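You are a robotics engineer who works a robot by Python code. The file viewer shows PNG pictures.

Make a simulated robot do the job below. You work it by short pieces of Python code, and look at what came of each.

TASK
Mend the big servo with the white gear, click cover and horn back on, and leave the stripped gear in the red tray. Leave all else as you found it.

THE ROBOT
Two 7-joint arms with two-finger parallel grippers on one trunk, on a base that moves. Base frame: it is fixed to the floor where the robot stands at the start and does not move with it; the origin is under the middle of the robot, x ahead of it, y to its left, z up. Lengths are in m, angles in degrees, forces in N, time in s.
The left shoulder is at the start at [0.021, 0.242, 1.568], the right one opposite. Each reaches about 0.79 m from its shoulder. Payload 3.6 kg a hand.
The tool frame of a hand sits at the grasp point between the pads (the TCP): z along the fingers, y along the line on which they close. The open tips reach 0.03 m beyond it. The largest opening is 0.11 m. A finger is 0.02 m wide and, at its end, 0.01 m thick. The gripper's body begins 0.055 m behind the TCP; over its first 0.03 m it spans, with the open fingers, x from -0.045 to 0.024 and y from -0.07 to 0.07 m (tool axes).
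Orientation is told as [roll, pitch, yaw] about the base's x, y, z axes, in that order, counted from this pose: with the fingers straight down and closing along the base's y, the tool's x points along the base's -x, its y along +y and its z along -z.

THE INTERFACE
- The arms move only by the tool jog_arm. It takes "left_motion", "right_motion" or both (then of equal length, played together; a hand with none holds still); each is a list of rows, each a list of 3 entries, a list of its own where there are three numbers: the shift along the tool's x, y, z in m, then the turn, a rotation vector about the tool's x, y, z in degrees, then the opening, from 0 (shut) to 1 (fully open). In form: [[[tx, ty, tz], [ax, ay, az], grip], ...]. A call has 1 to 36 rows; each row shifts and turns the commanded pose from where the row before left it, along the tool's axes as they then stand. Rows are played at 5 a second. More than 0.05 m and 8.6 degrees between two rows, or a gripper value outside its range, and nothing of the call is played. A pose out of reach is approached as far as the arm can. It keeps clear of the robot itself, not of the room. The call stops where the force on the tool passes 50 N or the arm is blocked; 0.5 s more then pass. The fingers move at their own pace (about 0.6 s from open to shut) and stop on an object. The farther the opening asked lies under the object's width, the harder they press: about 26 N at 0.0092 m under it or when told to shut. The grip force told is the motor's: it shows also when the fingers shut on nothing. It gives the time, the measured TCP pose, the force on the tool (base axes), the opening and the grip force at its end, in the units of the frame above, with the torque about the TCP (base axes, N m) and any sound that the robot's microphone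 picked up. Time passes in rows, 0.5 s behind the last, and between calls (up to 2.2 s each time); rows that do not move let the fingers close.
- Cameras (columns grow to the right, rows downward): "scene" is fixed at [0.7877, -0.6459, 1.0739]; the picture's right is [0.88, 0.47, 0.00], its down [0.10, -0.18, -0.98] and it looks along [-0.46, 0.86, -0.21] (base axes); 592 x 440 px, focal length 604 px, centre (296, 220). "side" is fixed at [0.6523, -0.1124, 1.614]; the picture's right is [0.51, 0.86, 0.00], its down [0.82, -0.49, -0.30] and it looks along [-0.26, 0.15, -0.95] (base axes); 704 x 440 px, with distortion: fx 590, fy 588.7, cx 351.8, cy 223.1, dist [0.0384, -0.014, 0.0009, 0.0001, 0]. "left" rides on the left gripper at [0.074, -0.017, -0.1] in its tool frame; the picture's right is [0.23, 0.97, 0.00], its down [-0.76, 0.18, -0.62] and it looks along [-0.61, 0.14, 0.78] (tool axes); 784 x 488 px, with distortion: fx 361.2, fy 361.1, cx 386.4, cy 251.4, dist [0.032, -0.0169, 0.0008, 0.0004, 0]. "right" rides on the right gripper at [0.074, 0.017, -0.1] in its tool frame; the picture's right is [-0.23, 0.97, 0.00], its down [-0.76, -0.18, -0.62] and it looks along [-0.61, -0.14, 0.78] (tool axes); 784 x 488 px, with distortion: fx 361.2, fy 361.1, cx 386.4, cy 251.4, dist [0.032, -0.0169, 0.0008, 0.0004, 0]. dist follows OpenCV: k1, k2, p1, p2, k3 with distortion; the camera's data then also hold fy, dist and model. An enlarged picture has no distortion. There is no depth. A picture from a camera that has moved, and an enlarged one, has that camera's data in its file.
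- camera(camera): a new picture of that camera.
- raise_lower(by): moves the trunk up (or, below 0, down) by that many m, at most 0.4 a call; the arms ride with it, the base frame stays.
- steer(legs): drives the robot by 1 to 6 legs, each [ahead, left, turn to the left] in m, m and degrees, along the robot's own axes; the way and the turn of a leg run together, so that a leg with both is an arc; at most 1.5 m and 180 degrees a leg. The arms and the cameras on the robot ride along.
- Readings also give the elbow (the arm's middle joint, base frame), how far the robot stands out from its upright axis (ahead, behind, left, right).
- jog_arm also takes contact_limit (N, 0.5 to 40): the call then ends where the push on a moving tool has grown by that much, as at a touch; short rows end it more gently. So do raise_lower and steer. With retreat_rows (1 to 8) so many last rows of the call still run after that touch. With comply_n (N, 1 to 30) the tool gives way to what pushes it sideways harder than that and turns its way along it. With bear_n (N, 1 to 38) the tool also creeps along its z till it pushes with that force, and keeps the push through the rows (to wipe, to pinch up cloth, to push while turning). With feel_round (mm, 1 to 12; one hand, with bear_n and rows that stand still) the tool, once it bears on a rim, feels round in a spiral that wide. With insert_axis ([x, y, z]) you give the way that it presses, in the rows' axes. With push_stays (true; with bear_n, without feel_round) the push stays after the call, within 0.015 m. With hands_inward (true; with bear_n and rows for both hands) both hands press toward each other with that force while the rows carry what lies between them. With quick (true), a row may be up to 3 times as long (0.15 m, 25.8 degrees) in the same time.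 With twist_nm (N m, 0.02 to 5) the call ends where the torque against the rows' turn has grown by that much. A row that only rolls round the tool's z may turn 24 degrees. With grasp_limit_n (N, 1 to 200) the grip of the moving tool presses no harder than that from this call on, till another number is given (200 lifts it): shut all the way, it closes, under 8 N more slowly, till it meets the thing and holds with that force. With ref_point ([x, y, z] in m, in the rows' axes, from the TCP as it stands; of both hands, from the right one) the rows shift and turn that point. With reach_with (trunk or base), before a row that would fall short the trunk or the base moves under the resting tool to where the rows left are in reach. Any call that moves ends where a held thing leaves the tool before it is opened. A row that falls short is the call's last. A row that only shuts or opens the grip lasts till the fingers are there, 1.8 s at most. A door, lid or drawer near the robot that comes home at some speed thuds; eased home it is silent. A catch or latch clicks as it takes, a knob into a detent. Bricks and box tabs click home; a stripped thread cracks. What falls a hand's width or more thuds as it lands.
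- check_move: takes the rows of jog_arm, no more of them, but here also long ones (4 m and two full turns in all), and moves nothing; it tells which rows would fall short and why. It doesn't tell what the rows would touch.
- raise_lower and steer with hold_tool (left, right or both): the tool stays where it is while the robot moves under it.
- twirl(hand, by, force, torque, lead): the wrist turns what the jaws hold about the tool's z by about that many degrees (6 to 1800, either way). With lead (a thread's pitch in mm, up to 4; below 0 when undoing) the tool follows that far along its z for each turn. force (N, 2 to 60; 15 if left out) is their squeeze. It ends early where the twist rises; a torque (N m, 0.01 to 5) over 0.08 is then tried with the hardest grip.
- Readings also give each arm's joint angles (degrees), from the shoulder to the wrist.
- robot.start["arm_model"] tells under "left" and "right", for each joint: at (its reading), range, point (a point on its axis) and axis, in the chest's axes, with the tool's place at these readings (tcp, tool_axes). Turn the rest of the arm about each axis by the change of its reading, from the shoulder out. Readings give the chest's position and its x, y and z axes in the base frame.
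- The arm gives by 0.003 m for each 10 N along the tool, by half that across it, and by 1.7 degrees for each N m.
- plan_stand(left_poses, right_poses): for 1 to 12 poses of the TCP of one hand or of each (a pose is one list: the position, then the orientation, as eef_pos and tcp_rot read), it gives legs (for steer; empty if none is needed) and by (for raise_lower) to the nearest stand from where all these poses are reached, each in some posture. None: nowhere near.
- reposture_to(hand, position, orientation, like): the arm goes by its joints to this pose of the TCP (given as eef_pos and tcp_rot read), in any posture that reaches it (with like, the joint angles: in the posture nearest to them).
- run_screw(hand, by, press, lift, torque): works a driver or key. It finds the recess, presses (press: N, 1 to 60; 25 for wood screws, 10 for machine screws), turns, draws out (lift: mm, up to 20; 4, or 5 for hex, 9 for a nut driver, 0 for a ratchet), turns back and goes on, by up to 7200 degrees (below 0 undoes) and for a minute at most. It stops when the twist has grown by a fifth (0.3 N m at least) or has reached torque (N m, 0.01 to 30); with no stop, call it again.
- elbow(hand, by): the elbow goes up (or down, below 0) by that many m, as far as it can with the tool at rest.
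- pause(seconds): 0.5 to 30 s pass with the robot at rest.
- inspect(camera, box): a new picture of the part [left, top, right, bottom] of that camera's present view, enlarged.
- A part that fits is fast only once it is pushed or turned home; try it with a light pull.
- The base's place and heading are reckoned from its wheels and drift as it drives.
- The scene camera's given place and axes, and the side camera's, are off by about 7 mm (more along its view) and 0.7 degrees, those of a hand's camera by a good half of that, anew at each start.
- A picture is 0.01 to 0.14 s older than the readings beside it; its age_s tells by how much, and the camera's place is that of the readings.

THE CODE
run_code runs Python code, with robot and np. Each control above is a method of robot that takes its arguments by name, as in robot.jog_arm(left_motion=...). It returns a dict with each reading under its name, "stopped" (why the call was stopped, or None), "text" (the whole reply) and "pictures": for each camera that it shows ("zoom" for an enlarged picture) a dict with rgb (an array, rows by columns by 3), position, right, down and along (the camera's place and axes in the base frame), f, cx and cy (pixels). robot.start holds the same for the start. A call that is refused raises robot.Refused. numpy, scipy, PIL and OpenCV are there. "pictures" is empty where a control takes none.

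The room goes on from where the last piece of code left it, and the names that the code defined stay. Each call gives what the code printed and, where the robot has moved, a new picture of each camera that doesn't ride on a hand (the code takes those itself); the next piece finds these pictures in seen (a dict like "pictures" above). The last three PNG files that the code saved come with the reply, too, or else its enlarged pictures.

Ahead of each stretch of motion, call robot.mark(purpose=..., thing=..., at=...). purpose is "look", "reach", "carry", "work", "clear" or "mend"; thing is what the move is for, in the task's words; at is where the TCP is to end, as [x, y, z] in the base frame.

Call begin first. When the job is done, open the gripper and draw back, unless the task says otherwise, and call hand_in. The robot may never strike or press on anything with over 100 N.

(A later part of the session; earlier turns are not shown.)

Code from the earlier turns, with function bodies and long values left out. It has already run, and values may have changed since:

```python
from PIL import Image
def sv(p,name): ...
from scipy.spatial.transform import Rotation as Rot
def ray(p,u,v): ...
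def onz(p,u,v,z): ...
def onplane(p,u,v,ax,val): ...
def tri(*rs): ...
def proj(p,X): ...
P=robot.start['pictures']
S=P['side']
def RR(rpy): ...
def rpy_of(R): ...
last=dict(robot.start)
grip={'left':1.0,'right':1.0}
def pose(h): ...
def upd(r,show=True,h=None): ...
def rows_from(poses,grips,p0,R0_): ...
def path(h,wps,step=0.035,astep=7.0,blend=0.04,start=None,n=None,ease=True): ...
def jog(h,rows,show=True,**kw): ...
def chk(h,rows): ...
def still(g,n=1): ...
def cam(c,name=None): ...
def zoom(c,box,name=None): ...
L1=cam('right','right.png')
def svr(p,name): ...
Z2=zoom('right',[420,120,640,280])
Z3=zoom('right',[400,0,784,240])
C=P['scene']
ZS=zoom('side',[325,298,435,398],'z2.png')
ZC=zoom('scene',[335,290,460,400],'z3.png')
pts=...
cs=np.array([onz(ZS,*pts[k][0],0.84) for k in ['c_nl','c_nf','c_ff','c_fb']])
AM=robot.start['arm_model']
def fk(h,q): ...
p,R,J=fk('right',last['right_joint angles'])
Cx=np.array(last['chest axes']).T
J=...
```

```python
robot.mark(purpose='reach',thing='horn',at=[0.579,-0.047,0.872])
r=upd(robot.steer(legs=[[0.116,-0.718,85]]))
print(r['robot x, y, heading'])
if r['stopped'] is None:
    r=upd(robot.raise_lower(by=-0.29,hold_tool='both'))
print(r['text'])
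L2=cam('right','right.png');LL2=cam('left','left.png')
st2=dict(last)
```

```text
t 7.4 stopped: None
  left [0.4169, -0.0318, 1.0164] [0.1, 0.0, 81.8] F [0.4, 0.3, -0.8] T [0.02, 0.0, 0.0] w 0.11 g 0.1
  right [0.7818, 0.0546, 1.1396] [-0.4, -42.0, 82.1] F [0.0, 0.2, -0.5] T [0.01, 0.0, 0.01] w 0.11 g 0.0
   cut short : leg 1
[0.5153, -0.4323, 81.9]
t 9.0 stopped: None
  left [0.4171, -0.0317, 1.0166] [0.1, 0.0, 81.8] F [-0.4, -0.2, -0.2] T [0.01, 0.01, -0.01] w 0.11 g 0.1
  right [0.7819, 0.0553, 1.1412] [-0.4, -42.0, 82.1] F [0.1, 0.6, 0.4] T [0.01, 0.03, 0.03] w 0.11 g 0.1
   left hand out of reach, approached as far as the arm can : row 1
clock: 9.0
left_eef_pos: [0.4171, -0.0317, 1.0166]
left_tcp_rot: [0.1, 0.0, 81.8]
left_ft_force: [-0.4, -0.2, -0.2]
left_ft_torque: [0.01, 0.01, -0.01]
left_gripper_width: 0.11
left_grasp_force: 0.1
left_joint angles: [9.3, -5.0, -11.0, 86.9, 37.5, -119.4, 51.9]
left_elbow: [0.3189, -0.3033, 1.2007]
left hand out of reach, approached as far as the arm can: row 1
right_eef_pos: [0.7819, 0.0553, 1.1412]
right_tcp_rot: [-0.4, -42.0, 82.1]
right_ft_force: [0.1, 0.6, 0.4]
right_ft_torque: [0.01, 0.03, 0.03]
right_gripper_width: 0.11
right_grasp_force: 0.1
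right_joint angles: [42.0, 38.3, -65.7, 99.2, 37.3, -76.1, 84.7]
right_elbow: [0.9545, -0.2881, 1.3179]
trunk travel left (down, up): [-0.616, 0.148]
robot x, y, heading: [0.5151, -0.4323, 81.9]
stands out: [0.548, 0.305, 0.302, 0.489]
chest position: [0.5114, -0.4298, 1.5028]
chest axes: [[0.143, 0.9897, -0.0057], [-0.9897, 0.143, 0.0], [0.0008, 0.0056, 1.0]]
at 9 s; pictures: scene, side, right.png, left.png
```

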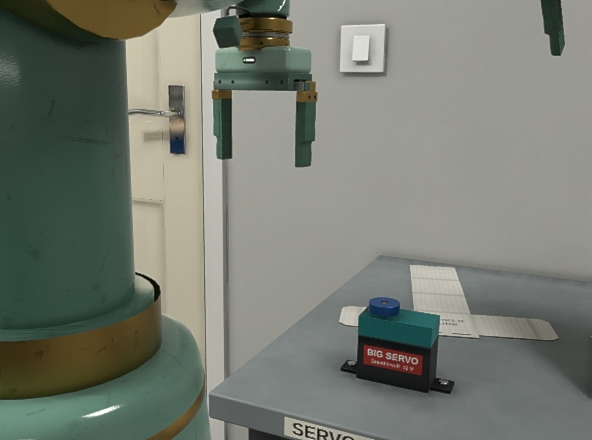

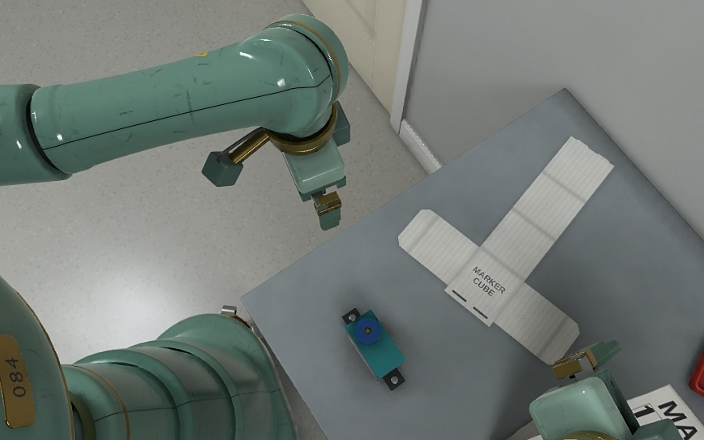

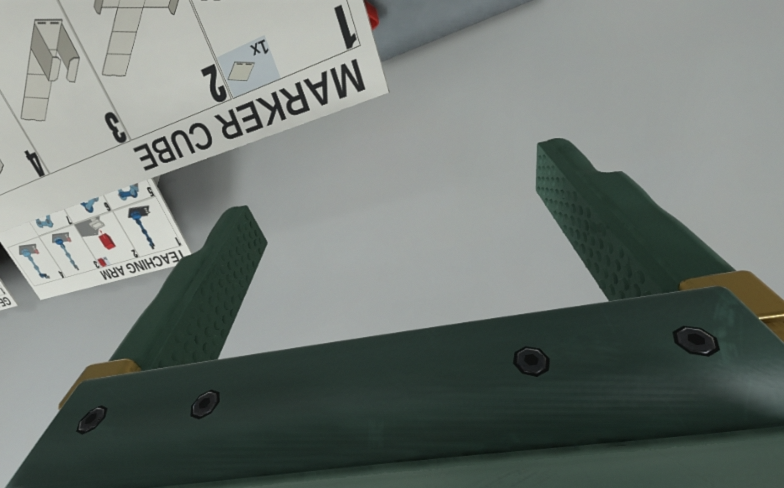

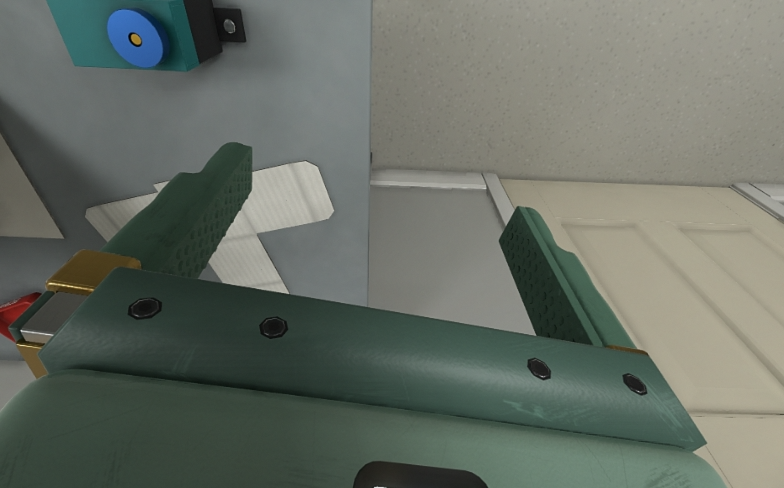

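```python
from scipy.optimize import least_squares
ZL2=zoom('left',[40,0,260,110],'z1.png')
print('horn by left cam',onz(LL2,135,40,0.851),'bolt',onz(LL2,229.5,26,0.773))
print('card corner by right cam',onz(L2,388,93,1.03))
def chestT(dz=0):
    return np.array(last['chest position'])+[0,0,dz],np.array(last['chest axes']).T
def ik_all(h,pos,rpy,dz=0,ch=None,n=60,seed=0):
    c,Cx=ch if ch is not None else chestT(dz)
    pt=Cx.T@(np.array(pos)-c);Rt=Cx.T@RR(rpy)
    lo,hi=np.array(AM[h]['range']).T;rng=np.random.default_rng(seed);out=[]
    def f(q):
        p,R,_=fk(h,q);return np.r_[p-pt,0.3*Rot.from_matrix(R@Rt.T).as_rotvec()]
    q0=np.array(last[h+'_joint angles'])
    for k in range(n):
        s=np.clip(q0+rng.normal(0,35 if k else 0,7),lo+1,hi-1)
        r=least_squares(f,s,bounds=(lo,hi),max_nfev=40)
        if np.linalg.norm(r.fun)<1e-3: out.append((r.x,Cx@fk(h,r.x)[2][3]+c))
    return sorted(out,key=lambda a:a[1][2])
for h,pos,rpy in [('left',[0.6,-0.045,0.86],[0,0,3]),('left',[0.6,-0.045,0.86],[0,0,183]),('left',[0.42,-0.03,0.95],[0,0,3]),('right',[0.6,-0.045,0.86],[0,0,3]),('right',[1.05,-0.035,0.8],[0,0,3])]:
  for dz in (-0.22,):
    o=ik_all(h,pos,rpy,dz,n=14)
    print(h,pos,rpy,dz,len(o))
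    for q,e in o[::3]: print('   ',q.round(0),e.round(3))
chk('left',path('left',[([0.417,-0.03,1.2],[0,0,45])]))
chk('left',path('left',[([0.417,-0.03,1.2],[0,0,82])]))
chk('right',path('right',[([0.58,-0.05,0.95],[0,0,3]),([0.58,-0.05,0.872],[0,0,3])]))
print(robot.plan_stand(right_poses=[[0.58,-0.047,0.87,0,0,3],[1.05,-0.035,0.8,0,0,3]],left_poses=[[0.6,-0.047,0.86,0,0,3]])['text'])
```

```text
horn by left cam [ 0.5799 -0.0553  0.851 ] bolt [ 0.5467 -0.0567  0.773 ]
card corner by right cam [0.7929 0.1404 1.03  ]
left [0.6, -0.045, 0.86] [0, 0, 3] -0.22 9
    [  23.  -19.  -29.   72.   39. -126.   -2.] [ 0.408 -0.26   1.024]
    [  30.   -9.  -45.   72.   58. -124.   11.] [ 0.368 -0.217  1.029]
    [  32.   -8.  -48.   72.   61. -123.   13.] [ 0.363 -0.21   1.032]
left [0.6, -0.045, 0.86] [0, 0, 183] -0.22 1
    [ 35.  -5. -53.  72. 163. 121. -67.] [ 0.354 -0.197  1.038]
left [0.42, -0.03, 0.95] [0, 0, 3] -0.22 9
    [  28.   18.  -35.  108.  108. -164.   39.] [ 0.22  -0.205  1.026]
    [  30.   20.  -38.  108.  105. -157.   36.] [ 0.21  -0.198  1.033]
    [  34.   24.  -44.  108.  102. -147.   33.] [ 0.191 -0.183  1.051]
right [0.6, -0.045, 0.86] [0, 0, 3] -0.22 12
    [  19.  -12.  -26.   83.   47. -133.  155.] [ 0.696 -0.314  1.004]
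    [  30.    3.  -47.   83.   68. -126.  171.] [ 0.772 -0.276  1.02 ]
    [  31.    4.  -49.   83.   69. -125.  172.] [ 0.778 -0.272  1.023]
    [  31.    4.  -49.   83.   70. -125.  172.] [ 0.779 -0.271  1.024]
right [1.05, -0.035, 0.8] [0, 0, 3] -0.22 9
    [ 37.  30. -16.  39.  61. -91.  91.] [ 0.929 -0.282  1.081]
    [ 44.  39. -50.  39.  85. -80.  95.] [ 0.958 -0.281  1.111]
    [ 53.  42. -77.  39. 102. -71.  94.] [ 0.969 -0.272  1.135]
every row is in reach
every row is in reach
right hand would fall short: row 15, 16 (row 15: the arm would meet the robot's body; short by 0.011 m and 0.0 degrees; the last pose is in reach with the trunk moved by -0.1 m; with reach_with the robot looks for a place from which the rows are in reach)
legs: []
by: -0.4
at 9 s; pictures: scene, side, z1.png
```

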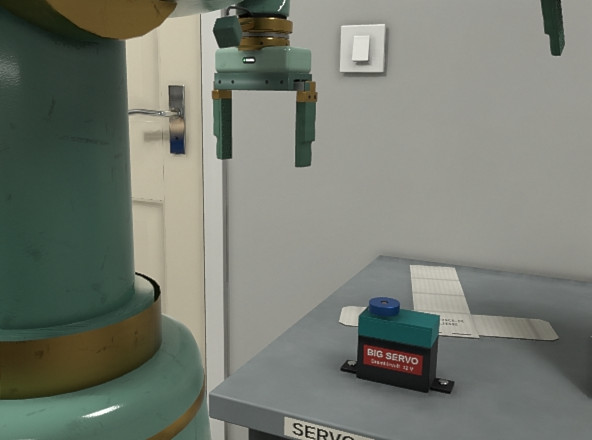

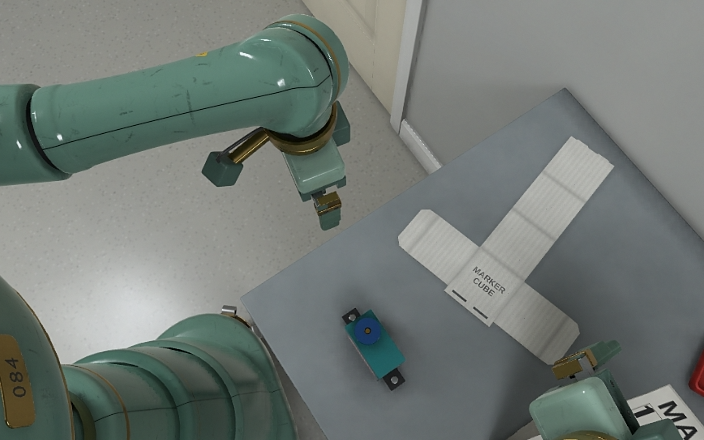

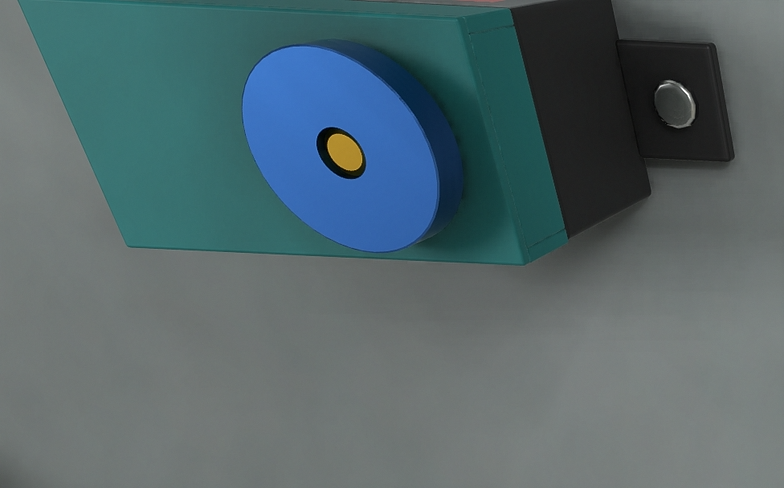

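```python
shots={}
def shot(name,c,box=None,save=None):
    r=robot.camera(camera=c) if box is None else robot.inspect(camera=c,box=[int(round(b)) for b in box])
    p=r['pictures'][c if box is None else 'zoom']; p=dict(p); p['cam']=c
    p['st']={k:last[k] for k in last if 'eef' in k or 'tcp_rot' in k or 'width' in k}
    shots[name]=p
    if save: sv(p,save)
    return p
shot('rf110a','right',[180,180,310,261]);shot('rf110b','right',[500,125,630,206])
shot('lf110a','left',[170,130,300,211]);shot('lf110b','left',[470,195,600,276])
rr=path('right',[([0.585,-0.055,1.175],[0,0,183.3],0.5)],astep=7.5)
rl=path('left',[([0.40,-0.05,1.10],[0,0,3.3],0.5)],n=len(rr))
print(len(rr),robot.check_move(left_motion=rl,right_motion=rr)['text'])
```

```text
16 every row is in reach
at 9 s; pictures: scene, side, 039_zoom.png, 040_zoom.png, 041_zoom.png
```

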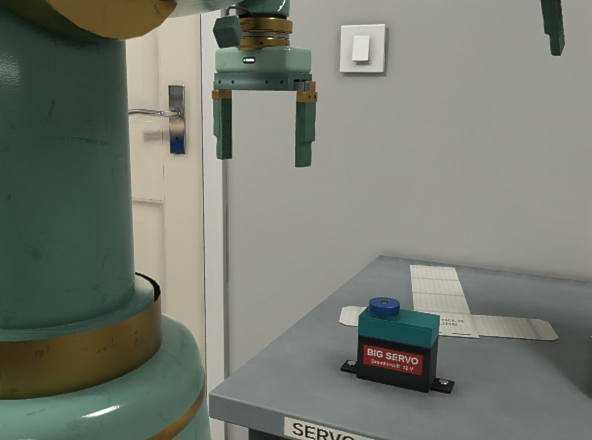

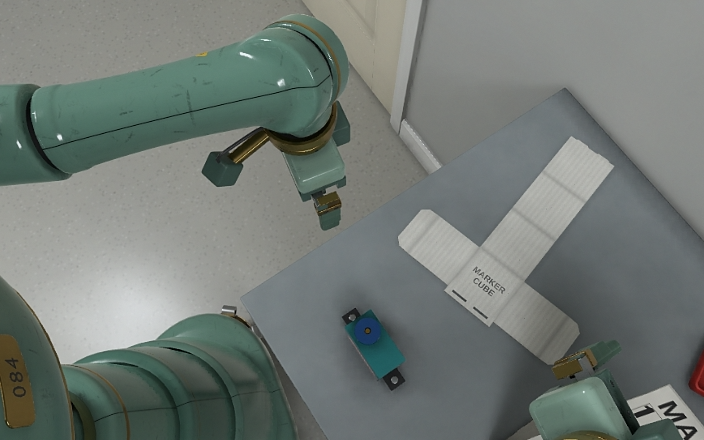

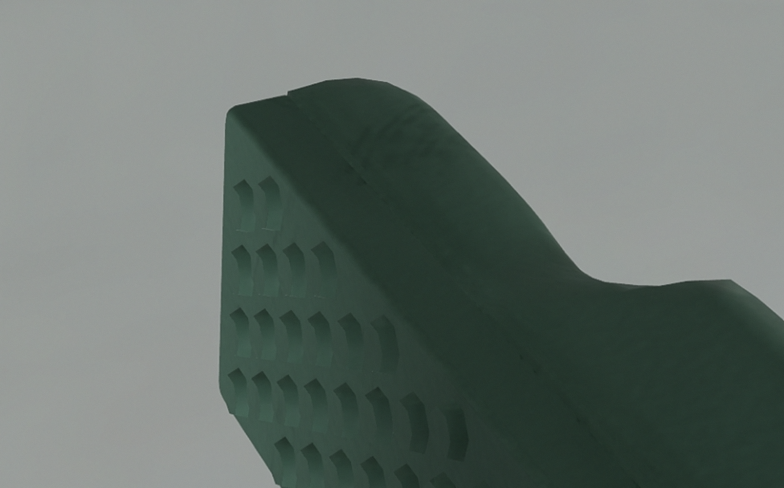

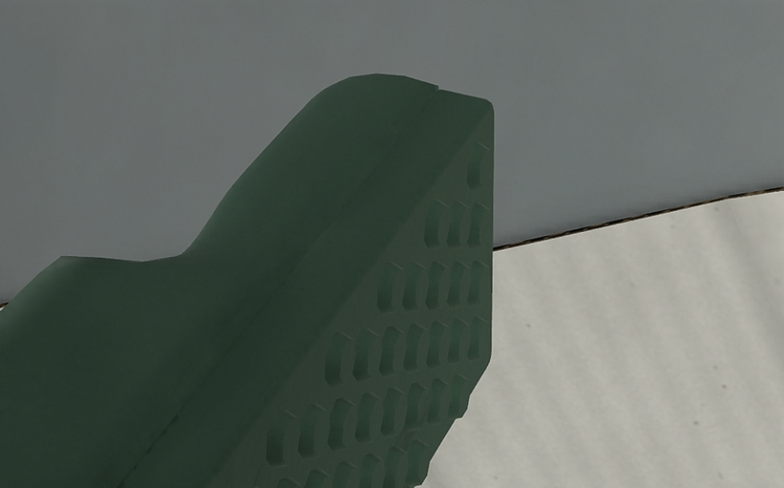

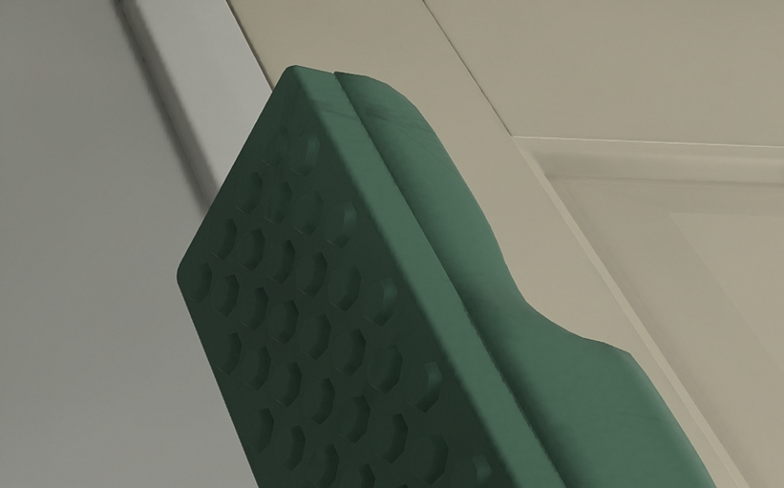

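```python
robot.mark(purpose='reach',thing='horn',at=[0.58,-0.055,0.872])
r=upd(robot.jog_arm(left_motion=rl,right_motion=rr)); grip.update(left=0.5,right=0.5)
shot('r_hi','right'); u=proj(shots['r_hi'],[0.6,-0.053,0.83]); shot('r_hi_z','right',[u[0]-80,u[1]-50,u[0]+80,u[1]+50],'z1.png')
if r['stopped'] is None:
    r=upd(robot.raise_lower(by=-0.225))
print(r['text'])
shot('r_1','right',None,'right.png');shot('l_1','left',None,'left.png')
```

```text
t 12.7 stopped: None
  left [0.3997, -0.0488, 1.1012] [0.1, -0.1, 3.2] F [0.2, -0.8, 0.4] T [-0.03, 0.01, -0.01] w 0.0538 g 0.1
  right [0.5823, -0.0563, 1.1751] [-0.1, 0.2, -176.7] F [-0.1, 0.1, -0.6] T [0.02, 0.02, 0.01] w 0.0567 g 0.1
   left joints allow a turn about the tool's z of : [190.0, -40.0]
   right joints allow a turn about the tool's z of : [160.0, -190.0]
Traceback (most recent call last):
  File "code12", line 4, in <module>
    shot('r_hi','right'); u=proj(shots['r_hi'],[0.6,-0.053,0.83]); shot('r_hi_z','right',[u[0]-80,u[1]-50,u[0]+80,u[1]+50],'z1.png')
                                                                   ~~~~^^^^^^^^^^^^^^^^^^^^^^^^^^^^^^^^^^^^^^^^^^^^^^^^^^^^^^^^^^^^^
  File "code11", line 4, in shot
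    r=robot.camera(camera=c) if box is None else robot.inspect(camera=c,box=[int(round(b)) for b in box])
                                                 ~~~~~~~~~~~~~^^^^^^^^^^^^^^^^^^^^^^^^^^^^^^^^^^^^^^^^^^^
Refused: -15 is not a number from 0 to 488
at 13 s; pictures: scene, side
```

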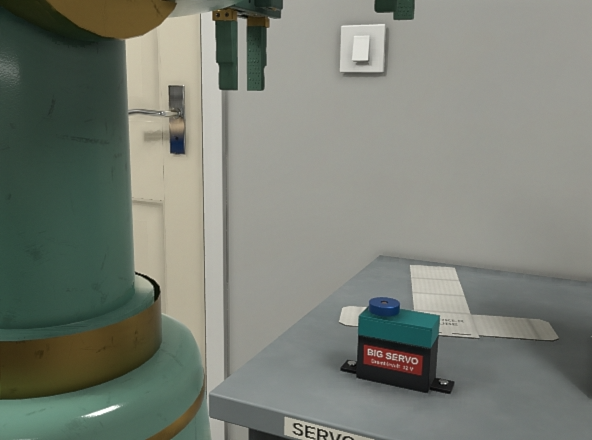

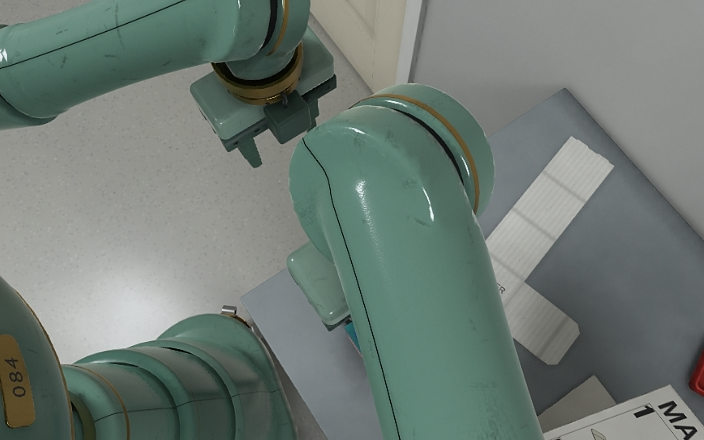

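```python
SZ={'scene':(592,440),'side':(704,440),'left':(784,488),'right':(784,488)}
def zat(name,c,X,w,save=None):
    full=shot(name+'_full',c)
    u=proj(full,X) if len(X)==3 else np.array(X,float)
    W,H=SZ[c];hh=w*H/W
    l=np.clip(u[0]-w/2,0,W-w);t=np.clip(u[1]-hh/2,0,H-hh)
    return shot(name,c,[l,t,l+w,t+hh],save)
zat('r_hi_z','right',[0.6,-0.053,0.83],150,'z1.png')
zat('l_hi_z','left',[0.6,-0.053,0.83],150)
r=upd(robot.raise_lower(by=-0.225))
print(r['text'])
shot('r_1','right',None,'right.png');shot('l_1','left',None,'left.png')
```

```text
t 16.0 stopped: None
  left [0.399, -0.0501, 0.8753] [-0.2, -0.1, 3.3] F [0.8, -0.8, -0.2] T [0.01, -0.04, -0.02] w 0.0538 g 0.1
  right [0.5841, -0.0556, 0.95] [0.2, 0.0, -176.8] F [0.2, 0.4, 0.6] T [0.01, 0.03, -0.03] w 0.0567 g 0.2
clock: 16.0
left_eef_pos: [0.399, -0.0501, 0.8753]
left_tcp_rot: [-0.2, -0.1, 3.3]
left_ft_force: [0.8, -0.8, -0.2]
left_ft_torque: [0.01, -0.04, -0.02]
left_gripper_width: 0.0538
left_grasp_force: 0.1
left_joint angles: [20.2, 23.7, -37.1, 111.6, 82.5, -138.2, 18.2]
left_elbow: [0.1832, -0.2342, 1.0031]
right_eef_pos: [0.5841, -0.0556, 0.95]
right_tcp_rot: [0.2, 0.0, -176.8]
right_ft_force: [0.2, 0.4, 0.6]
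right_ft_torque: [0.01, 0.03, -0.03]
right_gripper_width: 0.0567
right_grasp_force: 0.2
right_joint angles: [80.4, 16.0, -99.1, 101.5, 103.4, -96.4, 15.8]
right_elbow: [0.858, -0.1328, 1.1969]
trunk travel left (down, up): [-0.391, 0.373]
robot x, y, heading: [0.5151, -0.4323, 81.9]
stands out: [0.443, 0.305, 0.424, 0.356]
chest position: [0.5157, -0.4037, 1.277]
chest axes: [[0.1426, 0.9867, -0.0786], [-0.9897, 0.143, 0.0], [0.0112, 0.0778, 0.9969]]
at 16 s; pictures: scene, side, z1.png, right.png, left.png
```

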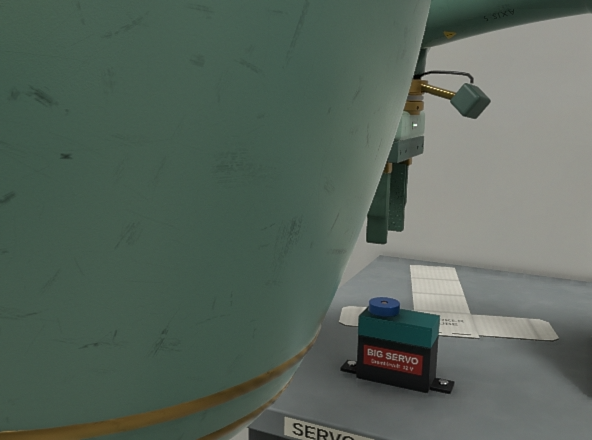

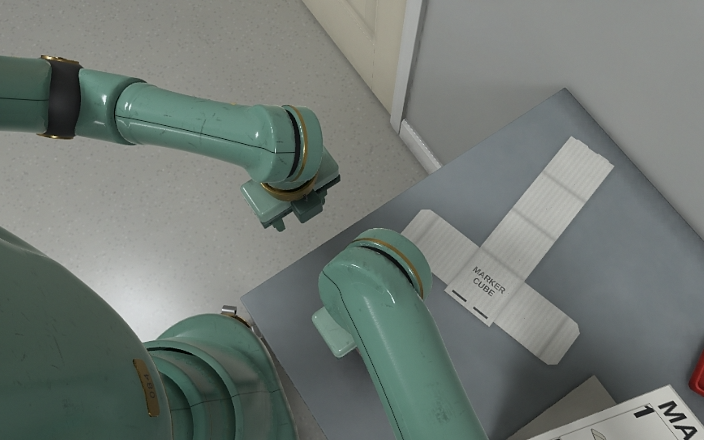

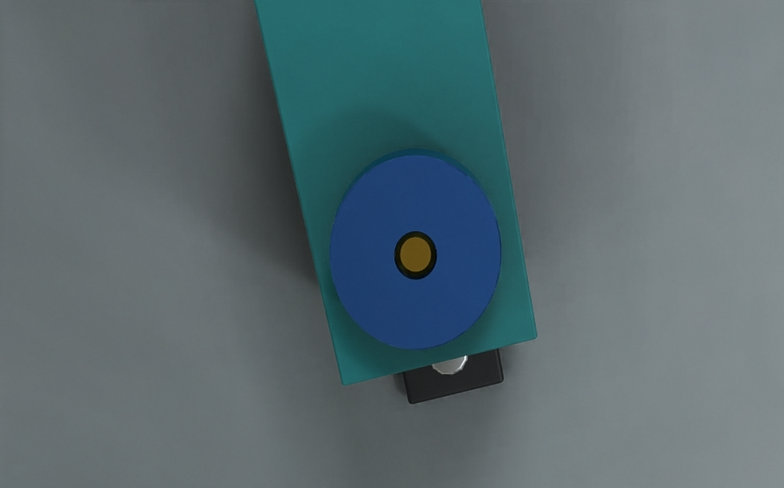

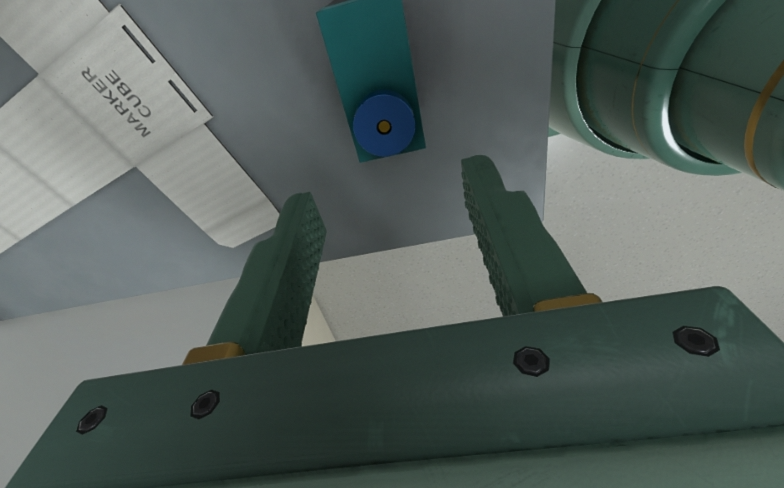

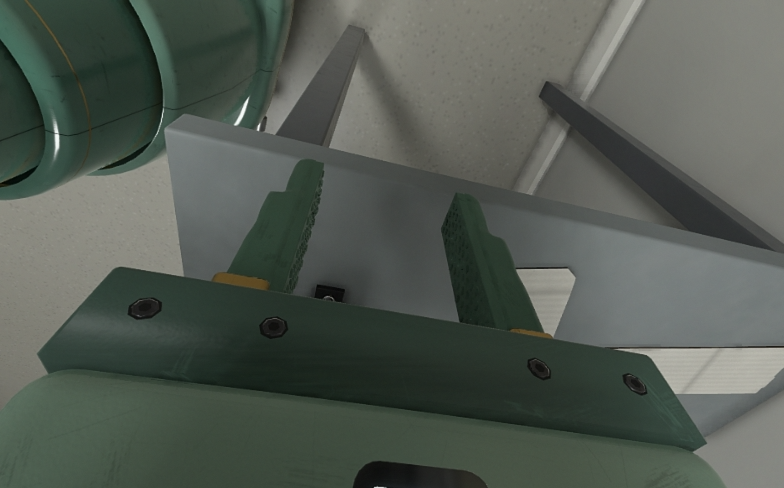

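```python
zat('r1_horn','right',(388,125),130,'z1.png')
zat('r1_fa','right',(310,215),130,'z2.png')
zat('r1_fb','right',(470,180),130,'z3.png')
zat('r1_end','right',(362,20),130)
zat('s1_f','scene',(388,230),98)
```

```text
at 16 s; pictures: z1.png, z2.png, z3.png
```

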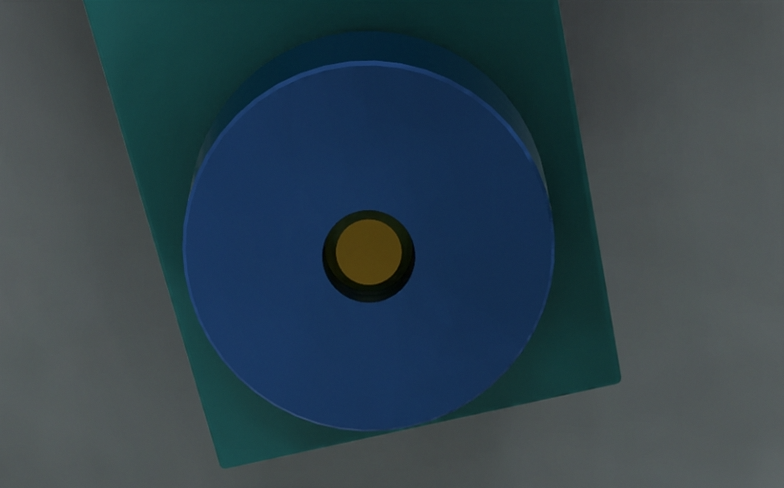

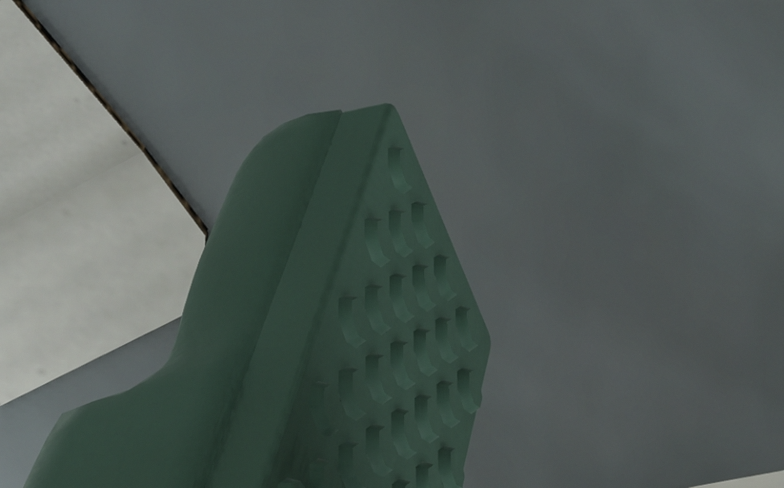

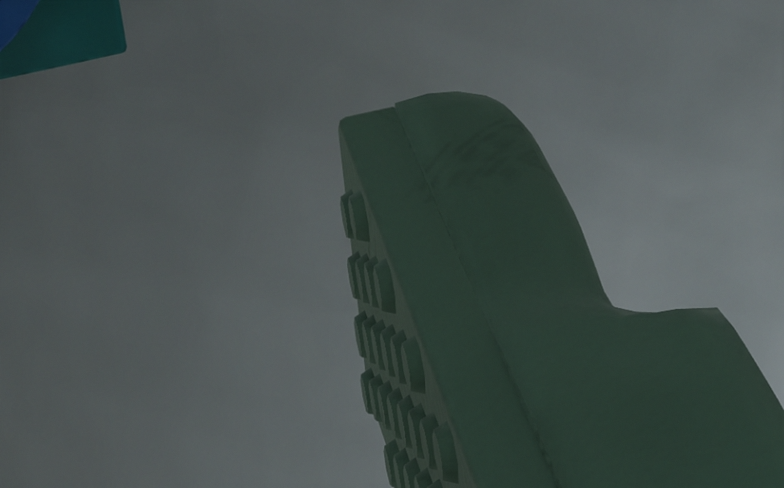

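```python
sv(shots['r1_end'],'z1.png');sv(shots['s1_f'],'z2.png');sv(shots['rf110a'],'z3.png')
```

```text
at 16 s; pictures: z1.png, z2.png, z3.png
```

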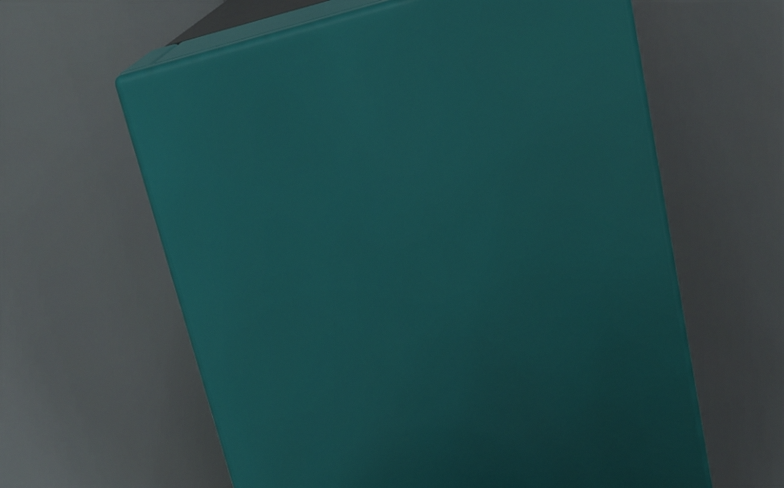

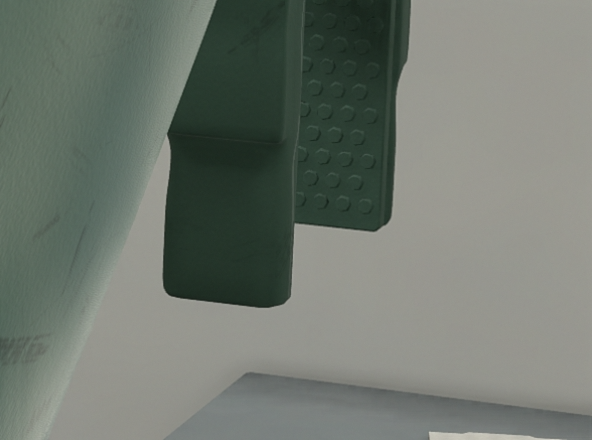

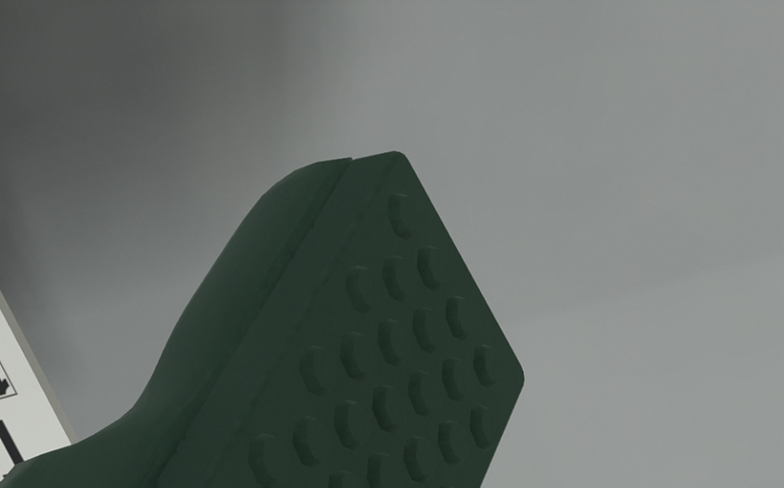

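```python
for n_,p_,c_ in [('ZS',ZS,'side'),('ZC',ZC,'scene'),('ZL2',ZL2,'left')]:
    shots[n_]=dict(p_);shots[n_]['cam']=c_;shots[n_]['st']={k:st2[k] for k in st2 if 'eef' in k or 'tcp_rot' in k or 'width' in k}
PR={} # name:(init,sigma)
for c in ['scene','side','left','right']:
    s=(0.006,0.6) if c in('scene','side') else (0.003,0.35)
    for i in range(3): PR[f'{c}_t{i}']=(0,s[0]*(1.5 if i==2 else 1)); PR[f'{c}_r{i}']=(0,s[1])
PR.update(odx=(0,.015),ody=(0,.015),odt=(0,1.5),sx=(0.599,.05),sy=(-0.053,.05),sz=(0.839,.05),syaw=(3,5),L=(.079,.01),W=(.042,.01),hx=(-.02,.01),hz=(.012,.01),fa=(.01,.0005),fz=(.03,.0005),fd=(.0004,.0004),bx=(.052,.01),bz=(-.067,.01),ch=(.022,.01))
def servo(v,x,y,z):
    a=np.radians(v['syaw']);return np.array([v['sx']+x*np.cos(a)-y*np.sin(a),v['sy']+x*np.sin(a)+y*np.cos(a),v['sz']+z])
def stkey(sh,h): return h+str(sh['st'][h+'_eef_pos'])+str(sh['st'][h+'_tcp_rot'])
SK={}
def noiseT(v,sh,h):
    k=SK[stkey(sh,h)];p=np.array(sh['st'][h+'_eef_pos'])
    Rn=Rot.from_rotvec([v[f'n{k}r{i}'] for i in range(3)],degrees=True).as_matrix();t=np.array([v[f'n{k}t{i}'] for i in range(3)])
    return Rn,p+t-Rn@p
def fixcam(v,sh,noise=True):
    c=sh['cam'];A=np.array([sh['right'],sh['down'],sh['along']]).T
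    o=np.array(sh['position'])+A@[v[f'{c}_t{i}'] for i in range(3)]
    A=A@Rot.from_rotvec([v[f'{c}_r{i}'] for i in range(3)],degrees=True).as_matrix()
    if c in('scene','side'):
        Rz=Rot.from_euler('z',v['odt'],degrees=True).as_matrix();c0=np.array([.6,-.05,0])
        o=Rz@(o-c0)+c0+[v['odx'],v['ody'],0];A=Rz@A
    elif noise and stkey(sh,c) in SK and f'n{SK[stkey(sh,c)]}t0' in v:
        Rn,t=noiseT(v,sh,c);o=Rn@o+t;A=Rn@A
    q={k:sh[k] for k in ('f','cx','cy','fy','dist') if k in sh};q.update(position=o,right=A[:,0],down=A[:,1],along=A[:,2]);return q
def toolpt(v,sh,h,x):
    X=np.array(sh['st'][h+'_eef_pos'])+RR(sh['st'][h+'_tcp_rot'])@np.array(x)
    if stkey(sh,h) in SK: Rn,t=noiseT(v,sh,h);X=Rn@X+t
    return X
def FING(h,sx,sy,w=None): return lambda v,sh: toolpt(v,sh,h,[sx*v['fa'],sy*((w or sh['st'][h+'_gripper_width'])/2+v['fd']),v['fz']])
def COV(sx,sy,low=0): return lambda v,sh: servo(v,sx*v['L']/2,sy*v['W']/2,-low*v['ch'])
HORN=lambda v,sh: servo(v,v['hx'],0,v['hz'])
def BOLT(s): return lambda v,sh: servo(v,s*v['bx'],0,v['bz'])
OBS=[('rf110a',(403,151),FING('right',1,-1)),('rf110a',(525,379),FING('right',-1,-1)),('rf110b',(226,108),FING('right',1,1)),('rf110b',(219,392),FING('right',-1,1)),
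('r1_fa',(392,102),FING('right',1,-1)),('r1_fa',(491,343),FING('right',-1,-1)),('r1_fb',(338,120),FING('right',1,1)),
('lf110a',(494,102),FING('left',1,-1)),('lf110a',(491,360),FING('left',-1,-1)),('lf110b',(291,64),FING('left',1,1)),('lf110b',(176,276),FING('left',-1,1)),
('s1_f',(379,232),FING('right',1,-1)),
('ZS',(311,49.5),COV(-1,1)),('ZS',(195.5,127.5),COV(-1,-1)),('ZS',(348,357),COV(1,-1)),('ZS',(466,272),COV(1,1)),('ZS',(297,145.5),HORN),('ZS',(230,86),BOLT(-1)),('ZS',(416.5,361),BOLT(1)),
('ZC',(140.5,100.5),COV(-1,-1)),('ZC',(435,152.5),COV(1,-1)),('ZC',(467.5,100),COV(1,1)),('ZC',(243,48),HORN),('ZC',(113.5,290),BOLT(-1)),('ZC',(479.5,366),BOLT(1)),('ZC',(137,177),COV(-1,-1,1)),('ZC',(430,230.5),COV(1,-1,1)),
('ZL2',(341,153),HORN),('ZL2',(127,247),COV(1,1)),('ZL2',(526,265),COV(-1,1)),('ZL2',(459,17),COV(-1,-1)),('ZL2',(673,103),BOLT(-1)),('ZL2',(569,238),COV(-1,1,1)),
('r_hi_z',(415.5,255),HORN),('r_hi_z',(342,385),COV(-1,1)),('r_hi_z',(537.5,337),COV(-1,-1)),
('r1_horn',(368.5,256),HORN),('r1_horn',(221,469),COV(-1,1)),('r1_horn',(622,382),COV(-1,-1)),('r1_end',(116,82),COV(1,1))]
def solve(verbose=True):
    global V
    for n,uv,f in OBS:
        sh=shots[n]
        if sh['cam'] in('left','right') and stkey(sh,sh['cam']) not in SK:
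            k=len(SK);SK[stkey(sh,sh['cam'])]=k
            for i in range(3): PR[f'n{k}t{i}']=(0,.00025);PR[f'n{k}r{i}']=(0,.06)
    ks=list(PR);x0=np.array([PR[k][0] for k in ks],float);sg=np.array([PR[k][1] for k in ks])
    def res(x):
        v=dict(zip(ks,x0+x*sg));cs={n:fixcam(v,shots[n]) for n in set(o[0] for o in OBS)}
        return np.r_[np.concatenate([(proj(cs[n],f(v,shots[n]))-uv)/1.5 for n,uv,f in OBS]),x]
    r=least_squares(res,np.zeros(len(ks)),loss='soft_l1',f_scale=2.5)
    V=dict(zip(ks,x0+r.x*sg));sd=np.sqrt(np.diag(np.linalg.inv(r.jac.T@r.jac)))*sg
    e=r.fun[:2*len(OBS)].reshape(-1,2)*1.5
    print('rms px',np.sqrt((e**2).mean()),[(OBS[i][0],OBS[i][1],e[i].round(1)) for i in range(len(OBS)) if np.abs(e[i]).max()>3])
    if verbose: print({k:(round(float(V[k]),4),round(float(s),4)) for k,s in zip(ks,sd) if not k.startswith('n')})
solve()
print('horn',HORN(V,None))
```

```text
rms px 5.53078049564707 [('rf110a', (403, 151), array([  4.3, -21.5])), ('rf110a', (525, 379), array([  4.7, -19.2])), ('rf110b', (226, 108), array([ 4.2, -4.1])), ('r1_fa', (392, 102), array([-3.3, 15.8])), ('r1_fa', (491, 343), array([-6.7, 12.7])), ('r1_fb', (338, 120), array([-15. ,  27.8]))]
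{'scene_t0': (-0.0015, 0.0049), 'scene_r0': (-0.0605, 0.3446), 'scene_t1': (0.0059, 0.0042), 'scene_r1': (0.3838, 0.4129), 'scene_t2': (-0.0056, 0.0058), 'scene_r2': (-1.2352, 0.1937), 'side_t0': (0.0021, 0.0049), 'side_r0': (-0.0359, 0.2636), 'side_t1': (-0.0015, 0.005), 'side_r1': (-0.0267, 0.2933), 'side_t2': (-0.0059, 0.004), 'side_r2': (-0.2263, 0.435), 'left_t0': (0.0004, 0.0005), 'left_r0': (0.334, 0.1528), 'left_t1': (0.003, 0.0005), 'left_r1': (0.1271, 0.1536), 'left_t2': (-0.005, 0.0008), 'left_r2': (-0.4591, 0.0612), 'right_t0': (-0.0005, 0.0004), 'right_r0': (0.0345, 0.1179), 'right_t1': (-0.0005, 0.0005), 'right_r1': (0.3412, 0.1516), 'right_t2': (0.0059, 0.0008), 'right_r2': (-0.5548, 0.1425), 'odx': (0.0048, 0.0053), 'ody': (-0.0109, 0.0055), 'odt': (-0.1049, 0.4824), 'sx': (0.6046, 0.0004), 'sy': (-0.0538, 0.0004), 'sz': (0.8329, 0.0008), 'syaw': (3.4188, 0.1779), 'L': (0.0801, 0.0003), 'W': (0.042, 0.0002), 'hx': (-0.0175, 0.0002), 'hz': (0.0123, 0.0003), 'fa': (0.0098, 0.0001), 'fz': (0.03, 0.0005), 'fd': (0.0009, 0.0002), 'bx': (0.0523, 0.0003), 'bz': (-0.0668, 0.0005), 'ch': (0.0219, 0.0004)}
horn [ 0.5871 -0.0548  0.8452]
at 16 s; pictures: none, as the robot has not moved
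```

```python
r=robot.camera(camera='right');print(r.keys());print(r['text'])
def mount(sh,h,st):
    R=RR(st[h+'_tcp_rot']);return R.T@(sh['position']-np.array(st[h+'_eef_pos'])),R.T@sh['right'],R.T@sh['along']
print('start',mount(P['right'],'right',robot.start),mount(P['left'],'left',robot.start))
for n,sh in shots.items():
    if sh['cam'] in('left','right'): print(n,*mount(sh,sh['cam'],sh['st']),sh['position'],sh['f'],sh['cx'],sh['cy'])
```

```text
dict_keys(['stopped', 'text', 'taken', 'pictures'])
taken
start (array([ 0.0726,  0.0181, -0.1003]), array([-0.2244,  0.9745,  0.0021]), array([-0.6063, -0.1413,  0.7825])) (array([ 0.0728, -0.0177, -0.1001]), array([ 0.2251,  0.9743, -0.0001]), array([-0.6058,  0.14  ,  0.7832]))
rf110a [ 0.0735  0.016  -0.1005] [-0.2296  0.9733  0.0017] [-0.6067 -0.1445  0.7817] [ 0.7486 -0.063   1.1666] 2180.8 1240.3 430.2
rf110b [ 0.0735  0.016  -0.1005] [-0.2296  0.9733  0.0017] [-0.6067 -0.1445  0.7817] [ 0.7486 -0.063   1.1666] 2185.3 -677.9 760.6
lf110a [ 0.0747 -0.0177 -0.0999] [0.2263 0.9741 0.0019] [-0.6062  0.1393  0.783 ] [ 0.4241 -0.1082  1.1165] 2183.1 1300.3 731.2
lf110b [ 0.0747 -0.0177 -0.0999] [0.2263 0.9741 0.0019] [-0.6062  0.1393  0.783 ] [ 0.4241 -0.1082  1.1165] 2183.1 -499.3 340.0
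r_hi [ 0.0753  0.0173 -0.1014] [-0.2286  0.9736 -0.0004] [-0.6074 -0.1424  0.7815] [ 0.6581 -0.0694  1.2767] 361.2 386.4 251.4
r_hi_z_full [ 0.0753  0.0173 -0.1014] [-0.2286  0.9736 -0.0004] [-0.6074 -0.1424  0.7815] [ 0.6581 -0.0694  1.2767] 361.2 386.4 251.4
r_hi_z [ 0.0753  0.0173 -0.1014] [-0.2286  0.9736 -0.0004] [-0.6074 -0.1424  0.7815] [ 0.6581 -0.0694  1.2767] 1899.3 415.2 1313.1
l_hi_z_full [ 0.0741 -0.0182 -0.0989] [0.227  0.9739 0.0006] [-0.6085  0.1414  0.7808] [ 0.3266 -0.0713  1.1999] 361.2 386.4 251.4
l_hi_z [ 0.0741 -0.0182 -0.0989] [0.227  0.9739 0.0006] [-0.6085  0.1414  0.7808] [ 0.3266 -0.0713  1.1999] 1876.9 637.1 339.7
r_1 [ 0.0755  0.0173 -0.1007] [-0.2285  0.9736  0.0011] [-0.6053 -0.1429  0.7831] [ 0.6604 -0.0683  1.0508] 361.2 386.4 251.4
l_1 [ 0.0732 -0.0179 -0.099 ] [ 0.2287  0.9735 -0.0017] [-0.6055  0.1437  0.7828] [ 0.3268 -0.0718  0.9742] 361.2 386.4 251.4
r1_horn_full [ 0.0755  0.0173 -0.1007] [-0.2285  0.9736  0.0011] [-0.6053 -0.1429  0.7831] [ 0.6604 -0.0683  1.0508] 361.2 386.4 251.4
r1_horn [ 0.0755  0.0173 -0.1007] [-0.2285  0.9736  0.0011] [-0.6053 -0.1429  0.7831] [ 0.6604 -0.0683  1.0508] 2184.7 382.3 1005.5
r1_fa_full [ 0.0755  0.0173 -0.1007] [-0.2285  0.9736  0.0011] [-0.6053 -0.1429  0.7831] [ 0.6604 -0.0683  1.0508] 361.2 386.4 251.4
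r1_fa [ 0.0755  0.0173 -0.1007] [-0.2285  0.9736  0.0011] [-0.6053 -0.1429  0.7831] [ 0.6604 -0.0683  1.0508] 2187.4 852.7 464.4
r1_fb_full [ 0.0755  0.0173 -0.1007] [-0.2285  0.9736  0.0011] [-0.6053 -0.1429  0.7831] [ 0.6604 -0.0683  1.0508] 361.2 386.4 251.4
r1_fb [ 0.0755  0.0173 -0.1007] [-0.2285  0.9736  0.0011] [-0.6053 -0.1429  0.7831] [ 0.6604 -0.0683  1.0508] 2191.7 -112.7 676.3
r1_end_full [ 0.0755  0.0173 -0.1007] [-0.2285  0.9736  0.0011] [-0.6053 -0.1429  0.7831] [ 0.6604 -0.0683  1.0508] 361.2 386.4 251.4
r1_end [ 0.0755  0.0173 -0.1007] [-0.2285  0.9736  0.0011] [-0.6053 -0.1429  0.7831] [ 0.6604 -0.0683  1.0508] 2191.7 539.0 1513.6
ZL2 [ 0.0747 -0.0177 -0.0999] [0.2263 0.9741 0.0019] [-0.6062  0.1393  0.783 ] [ 0.4241 -0.1082  1.1165] 1298.2 1233.1 905.4
at 16 s; pictures: none, as the robot has not moved
```

```python
def mountT(h):
    s=1 if h=='right' else -1;a=np.radians(13.15);t=np.radians(38.5)
    rad=np.array([np.cos(a),s*np.sin(a),0]);right=np.array([-s*np.sin(a),np.cos(a),0]);al=-np.sin(t)*rad+[0,0,np.cos(t)]
    return rad*0.076+[0,0,-0.1001],np.array([right,np.cross(al,right),al]).T
def tool_from_cam(sh):
    m,M=mountT(sh['cam']);A=np.array([sh['right'],sh['down'],sh['along']]).T
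    R=Rot.from_matrix(A@M.T).as_matrix();return np.array(sh['position'])-R@m,R
TP={}
def regposes():
    for sh in shots.values():
        if sh['cam'] in('left','right') and stkey(sh,sh['cam']) not in TP: TP[stkey(sh,sh['cam'])]=tool_from_cam(sh)
def toolpt(v,sh,h,x):
    p,R=TP[stkey(sh,h)];X=p+R@np.array(x)
    if stkey(sh,h) in SK and f'n{SK[stkey(sh,h)]}t0' in v: Rn,t=noiseT(v,sh,h);X=Rn@X+t
    return X
regposes()
for k in list(PR):
    if k.startswith('n'): PR[k]=(0,.0004 if 't' in k else .08)
solve()
print('horn',HORN(V,None),'tool',tool_from_cam(shots['r_1'])[0],rpy_of(tool_from_cam(shots['r_1'])[1]),toolpt(V,shots['r_1'],'right',[0,0,0]))
print({k:round(float(x),4) for k,x in V.items() if k.startswith('n')})
```

```text
rms px 0.746942156888786 []
{'scene_t0': (-0.0014, 0.0049), 'scene_r0': (-0.0936, 0.3408), 'scene_t1': (0.0051, 0.0041), 'scene_r1': (0.4541, 0.4167), 'scene_t2': (-0.0026, 0.0057), 'scene_r2': (-1.0287, 0.1868), 'side_t0': (0.0015, 0.0049), 'side_r0': (-0.0624, 0.2631), 'side_t1': (-0.0002, 0.0049), 'side_r1': (-0.0514, 0.2931), 'side_t2': (-0.0025, 0.0039), 'side_r2': (-0.226, 0.4364), 'left_t0': (-0.0001, 0.0005), 'left_r0': (-0.1451, 0.1677), 'left_t1': (0.0009, 0.0005), 'left_r1': (0.0628, 0.1564), 'left_t2': (-0.0054, 0.0005), 'left_r2': (-0.5159, 0.0624), 'right_t0': (-0.0007, 0.0004), 'right_r0': (0.102, 0.1362), 'right_t1': (-0.0002, 0.0005), 'right_r1': (-0.1112, 0.1274), 'right_t2': (0.0067, 0.0005), 'right_r2': (-0.0236, 0.0518), 'odx': (0.0043, 0.0053), 'ody': (-0.0087, 0.0054), 'odt': (-0.6698, 0.4736), 'sx': (0.6046, 0.0005), 'sy': (-0.0531, 0.0004), 'sz': (0.8338, 0.0009), 'syaw': (2.8608, 0.1371), 'L': (0.0795, 0.0003), 'W': (0.0418, 0.0002), 'hx': (-0.0174, 0.0002), 'hz': (0.0124, 0.0003), 'fa': (0.0097, 0.0), 'fz': (0.03, 0.0005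), 'fd': (0.0009, 0.0001), 'bx': (0.052, 0.0003), 'bz': (-0.0663, 0.0005), 'ch': (0.0218, 0.0004)}
horn [ 0.5872 -0.054   0.8462] tool [ 0.5857 -0.0553  0.9506] [   0.1489    0.0561 -176.8585] [ 0.5853 -0.0557  0.9506]
{'n0t0': 0.0, 'n0r0': 0.0, 'n0t1': -0.0, 'n0r1': -0.0, 'n0t2': -0.0, 'n0r2': -0.0, 'n1t0': -0.0004, 'n1r0': -0.0295, 'n1t1': -0.0003, 'n1r1': 0.0538, 'n1t2': 0.0, 'n1r2': 0.0089, 'n2t0': 0.0002, 'n2r0': 0.014, 'n2t1': 0.0001, 'n2r1': -0.0062, 'n2t2': 0.0001, 'n2r2': 0.0084, 'n3t0': 0.0002, 'n3r0': 0.0466, 'n3t1': 0.0002, 'n3r1': -0.0468, 'n3t2': -0.0, 'n3r2': 0.0016}
at 16 s; pictures: none, as the robot has not moved
```

```python
def pose(h):
    sh=dict(robot.camera(camera=h)['pictures'][h]);sh['cam']=h
    p,R=tool_from_cam(sh);return p,R
def where(h):
    p,R=pose(h);print('  cam-pose',h,p.round(4),rpy_of(R).round(2));return p
YR=182.9;YL=2.9
robot.mark(purpose='reach',thing='horn',at=[0.5872,-0.054,0.8658])
jog('right',path('right',[([0.5872,-0.054,0.8658],[0,0,YR],0.5)],step=0.025));where('right')
zat('r2_horn','right',HORN(V,None),220,'z1.png')
zat('s2','scene',(392,305),110,'z2.png')
regposes()
for n in ['r2_horn','s2']:
    c=fixcam(V,shots[n]);print(n,'horn',proj(c,HORN(V,None)),'fing',[proj(c,FING('right',a,b)(V,shots[n])).round(0) for a in(1,-1) for b in (1,-1)])
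```

```text
t 17.5 stopped: None
  right [0.5864, -0.0522, 0.8665] [0.0, -0.2, -176.8] F [0.1, 0.3, 0.1] T [0.03, 0.04, -0.02] w 0.0567 g 0.0
   right joints allow a turn about the tool's z of : [160.0, -180.0]
  cam-pose right [ 0.5874 -0.0531  0.8652] [  -0.01   -0.   -176.7 ]
r2_horn horn [400.9818 242.0809] fing [array([648.,  51.]), array([111., 166.]), array([666., 210.]), array([170., 307.])]
s2 horn [257.049  203.6569] fing [array([264., 308.]), array([339., 217.]), array([169., 292.]), array([250., 203.])]
at 17 s; pictures: scene, side, z1.png, z2.png
```

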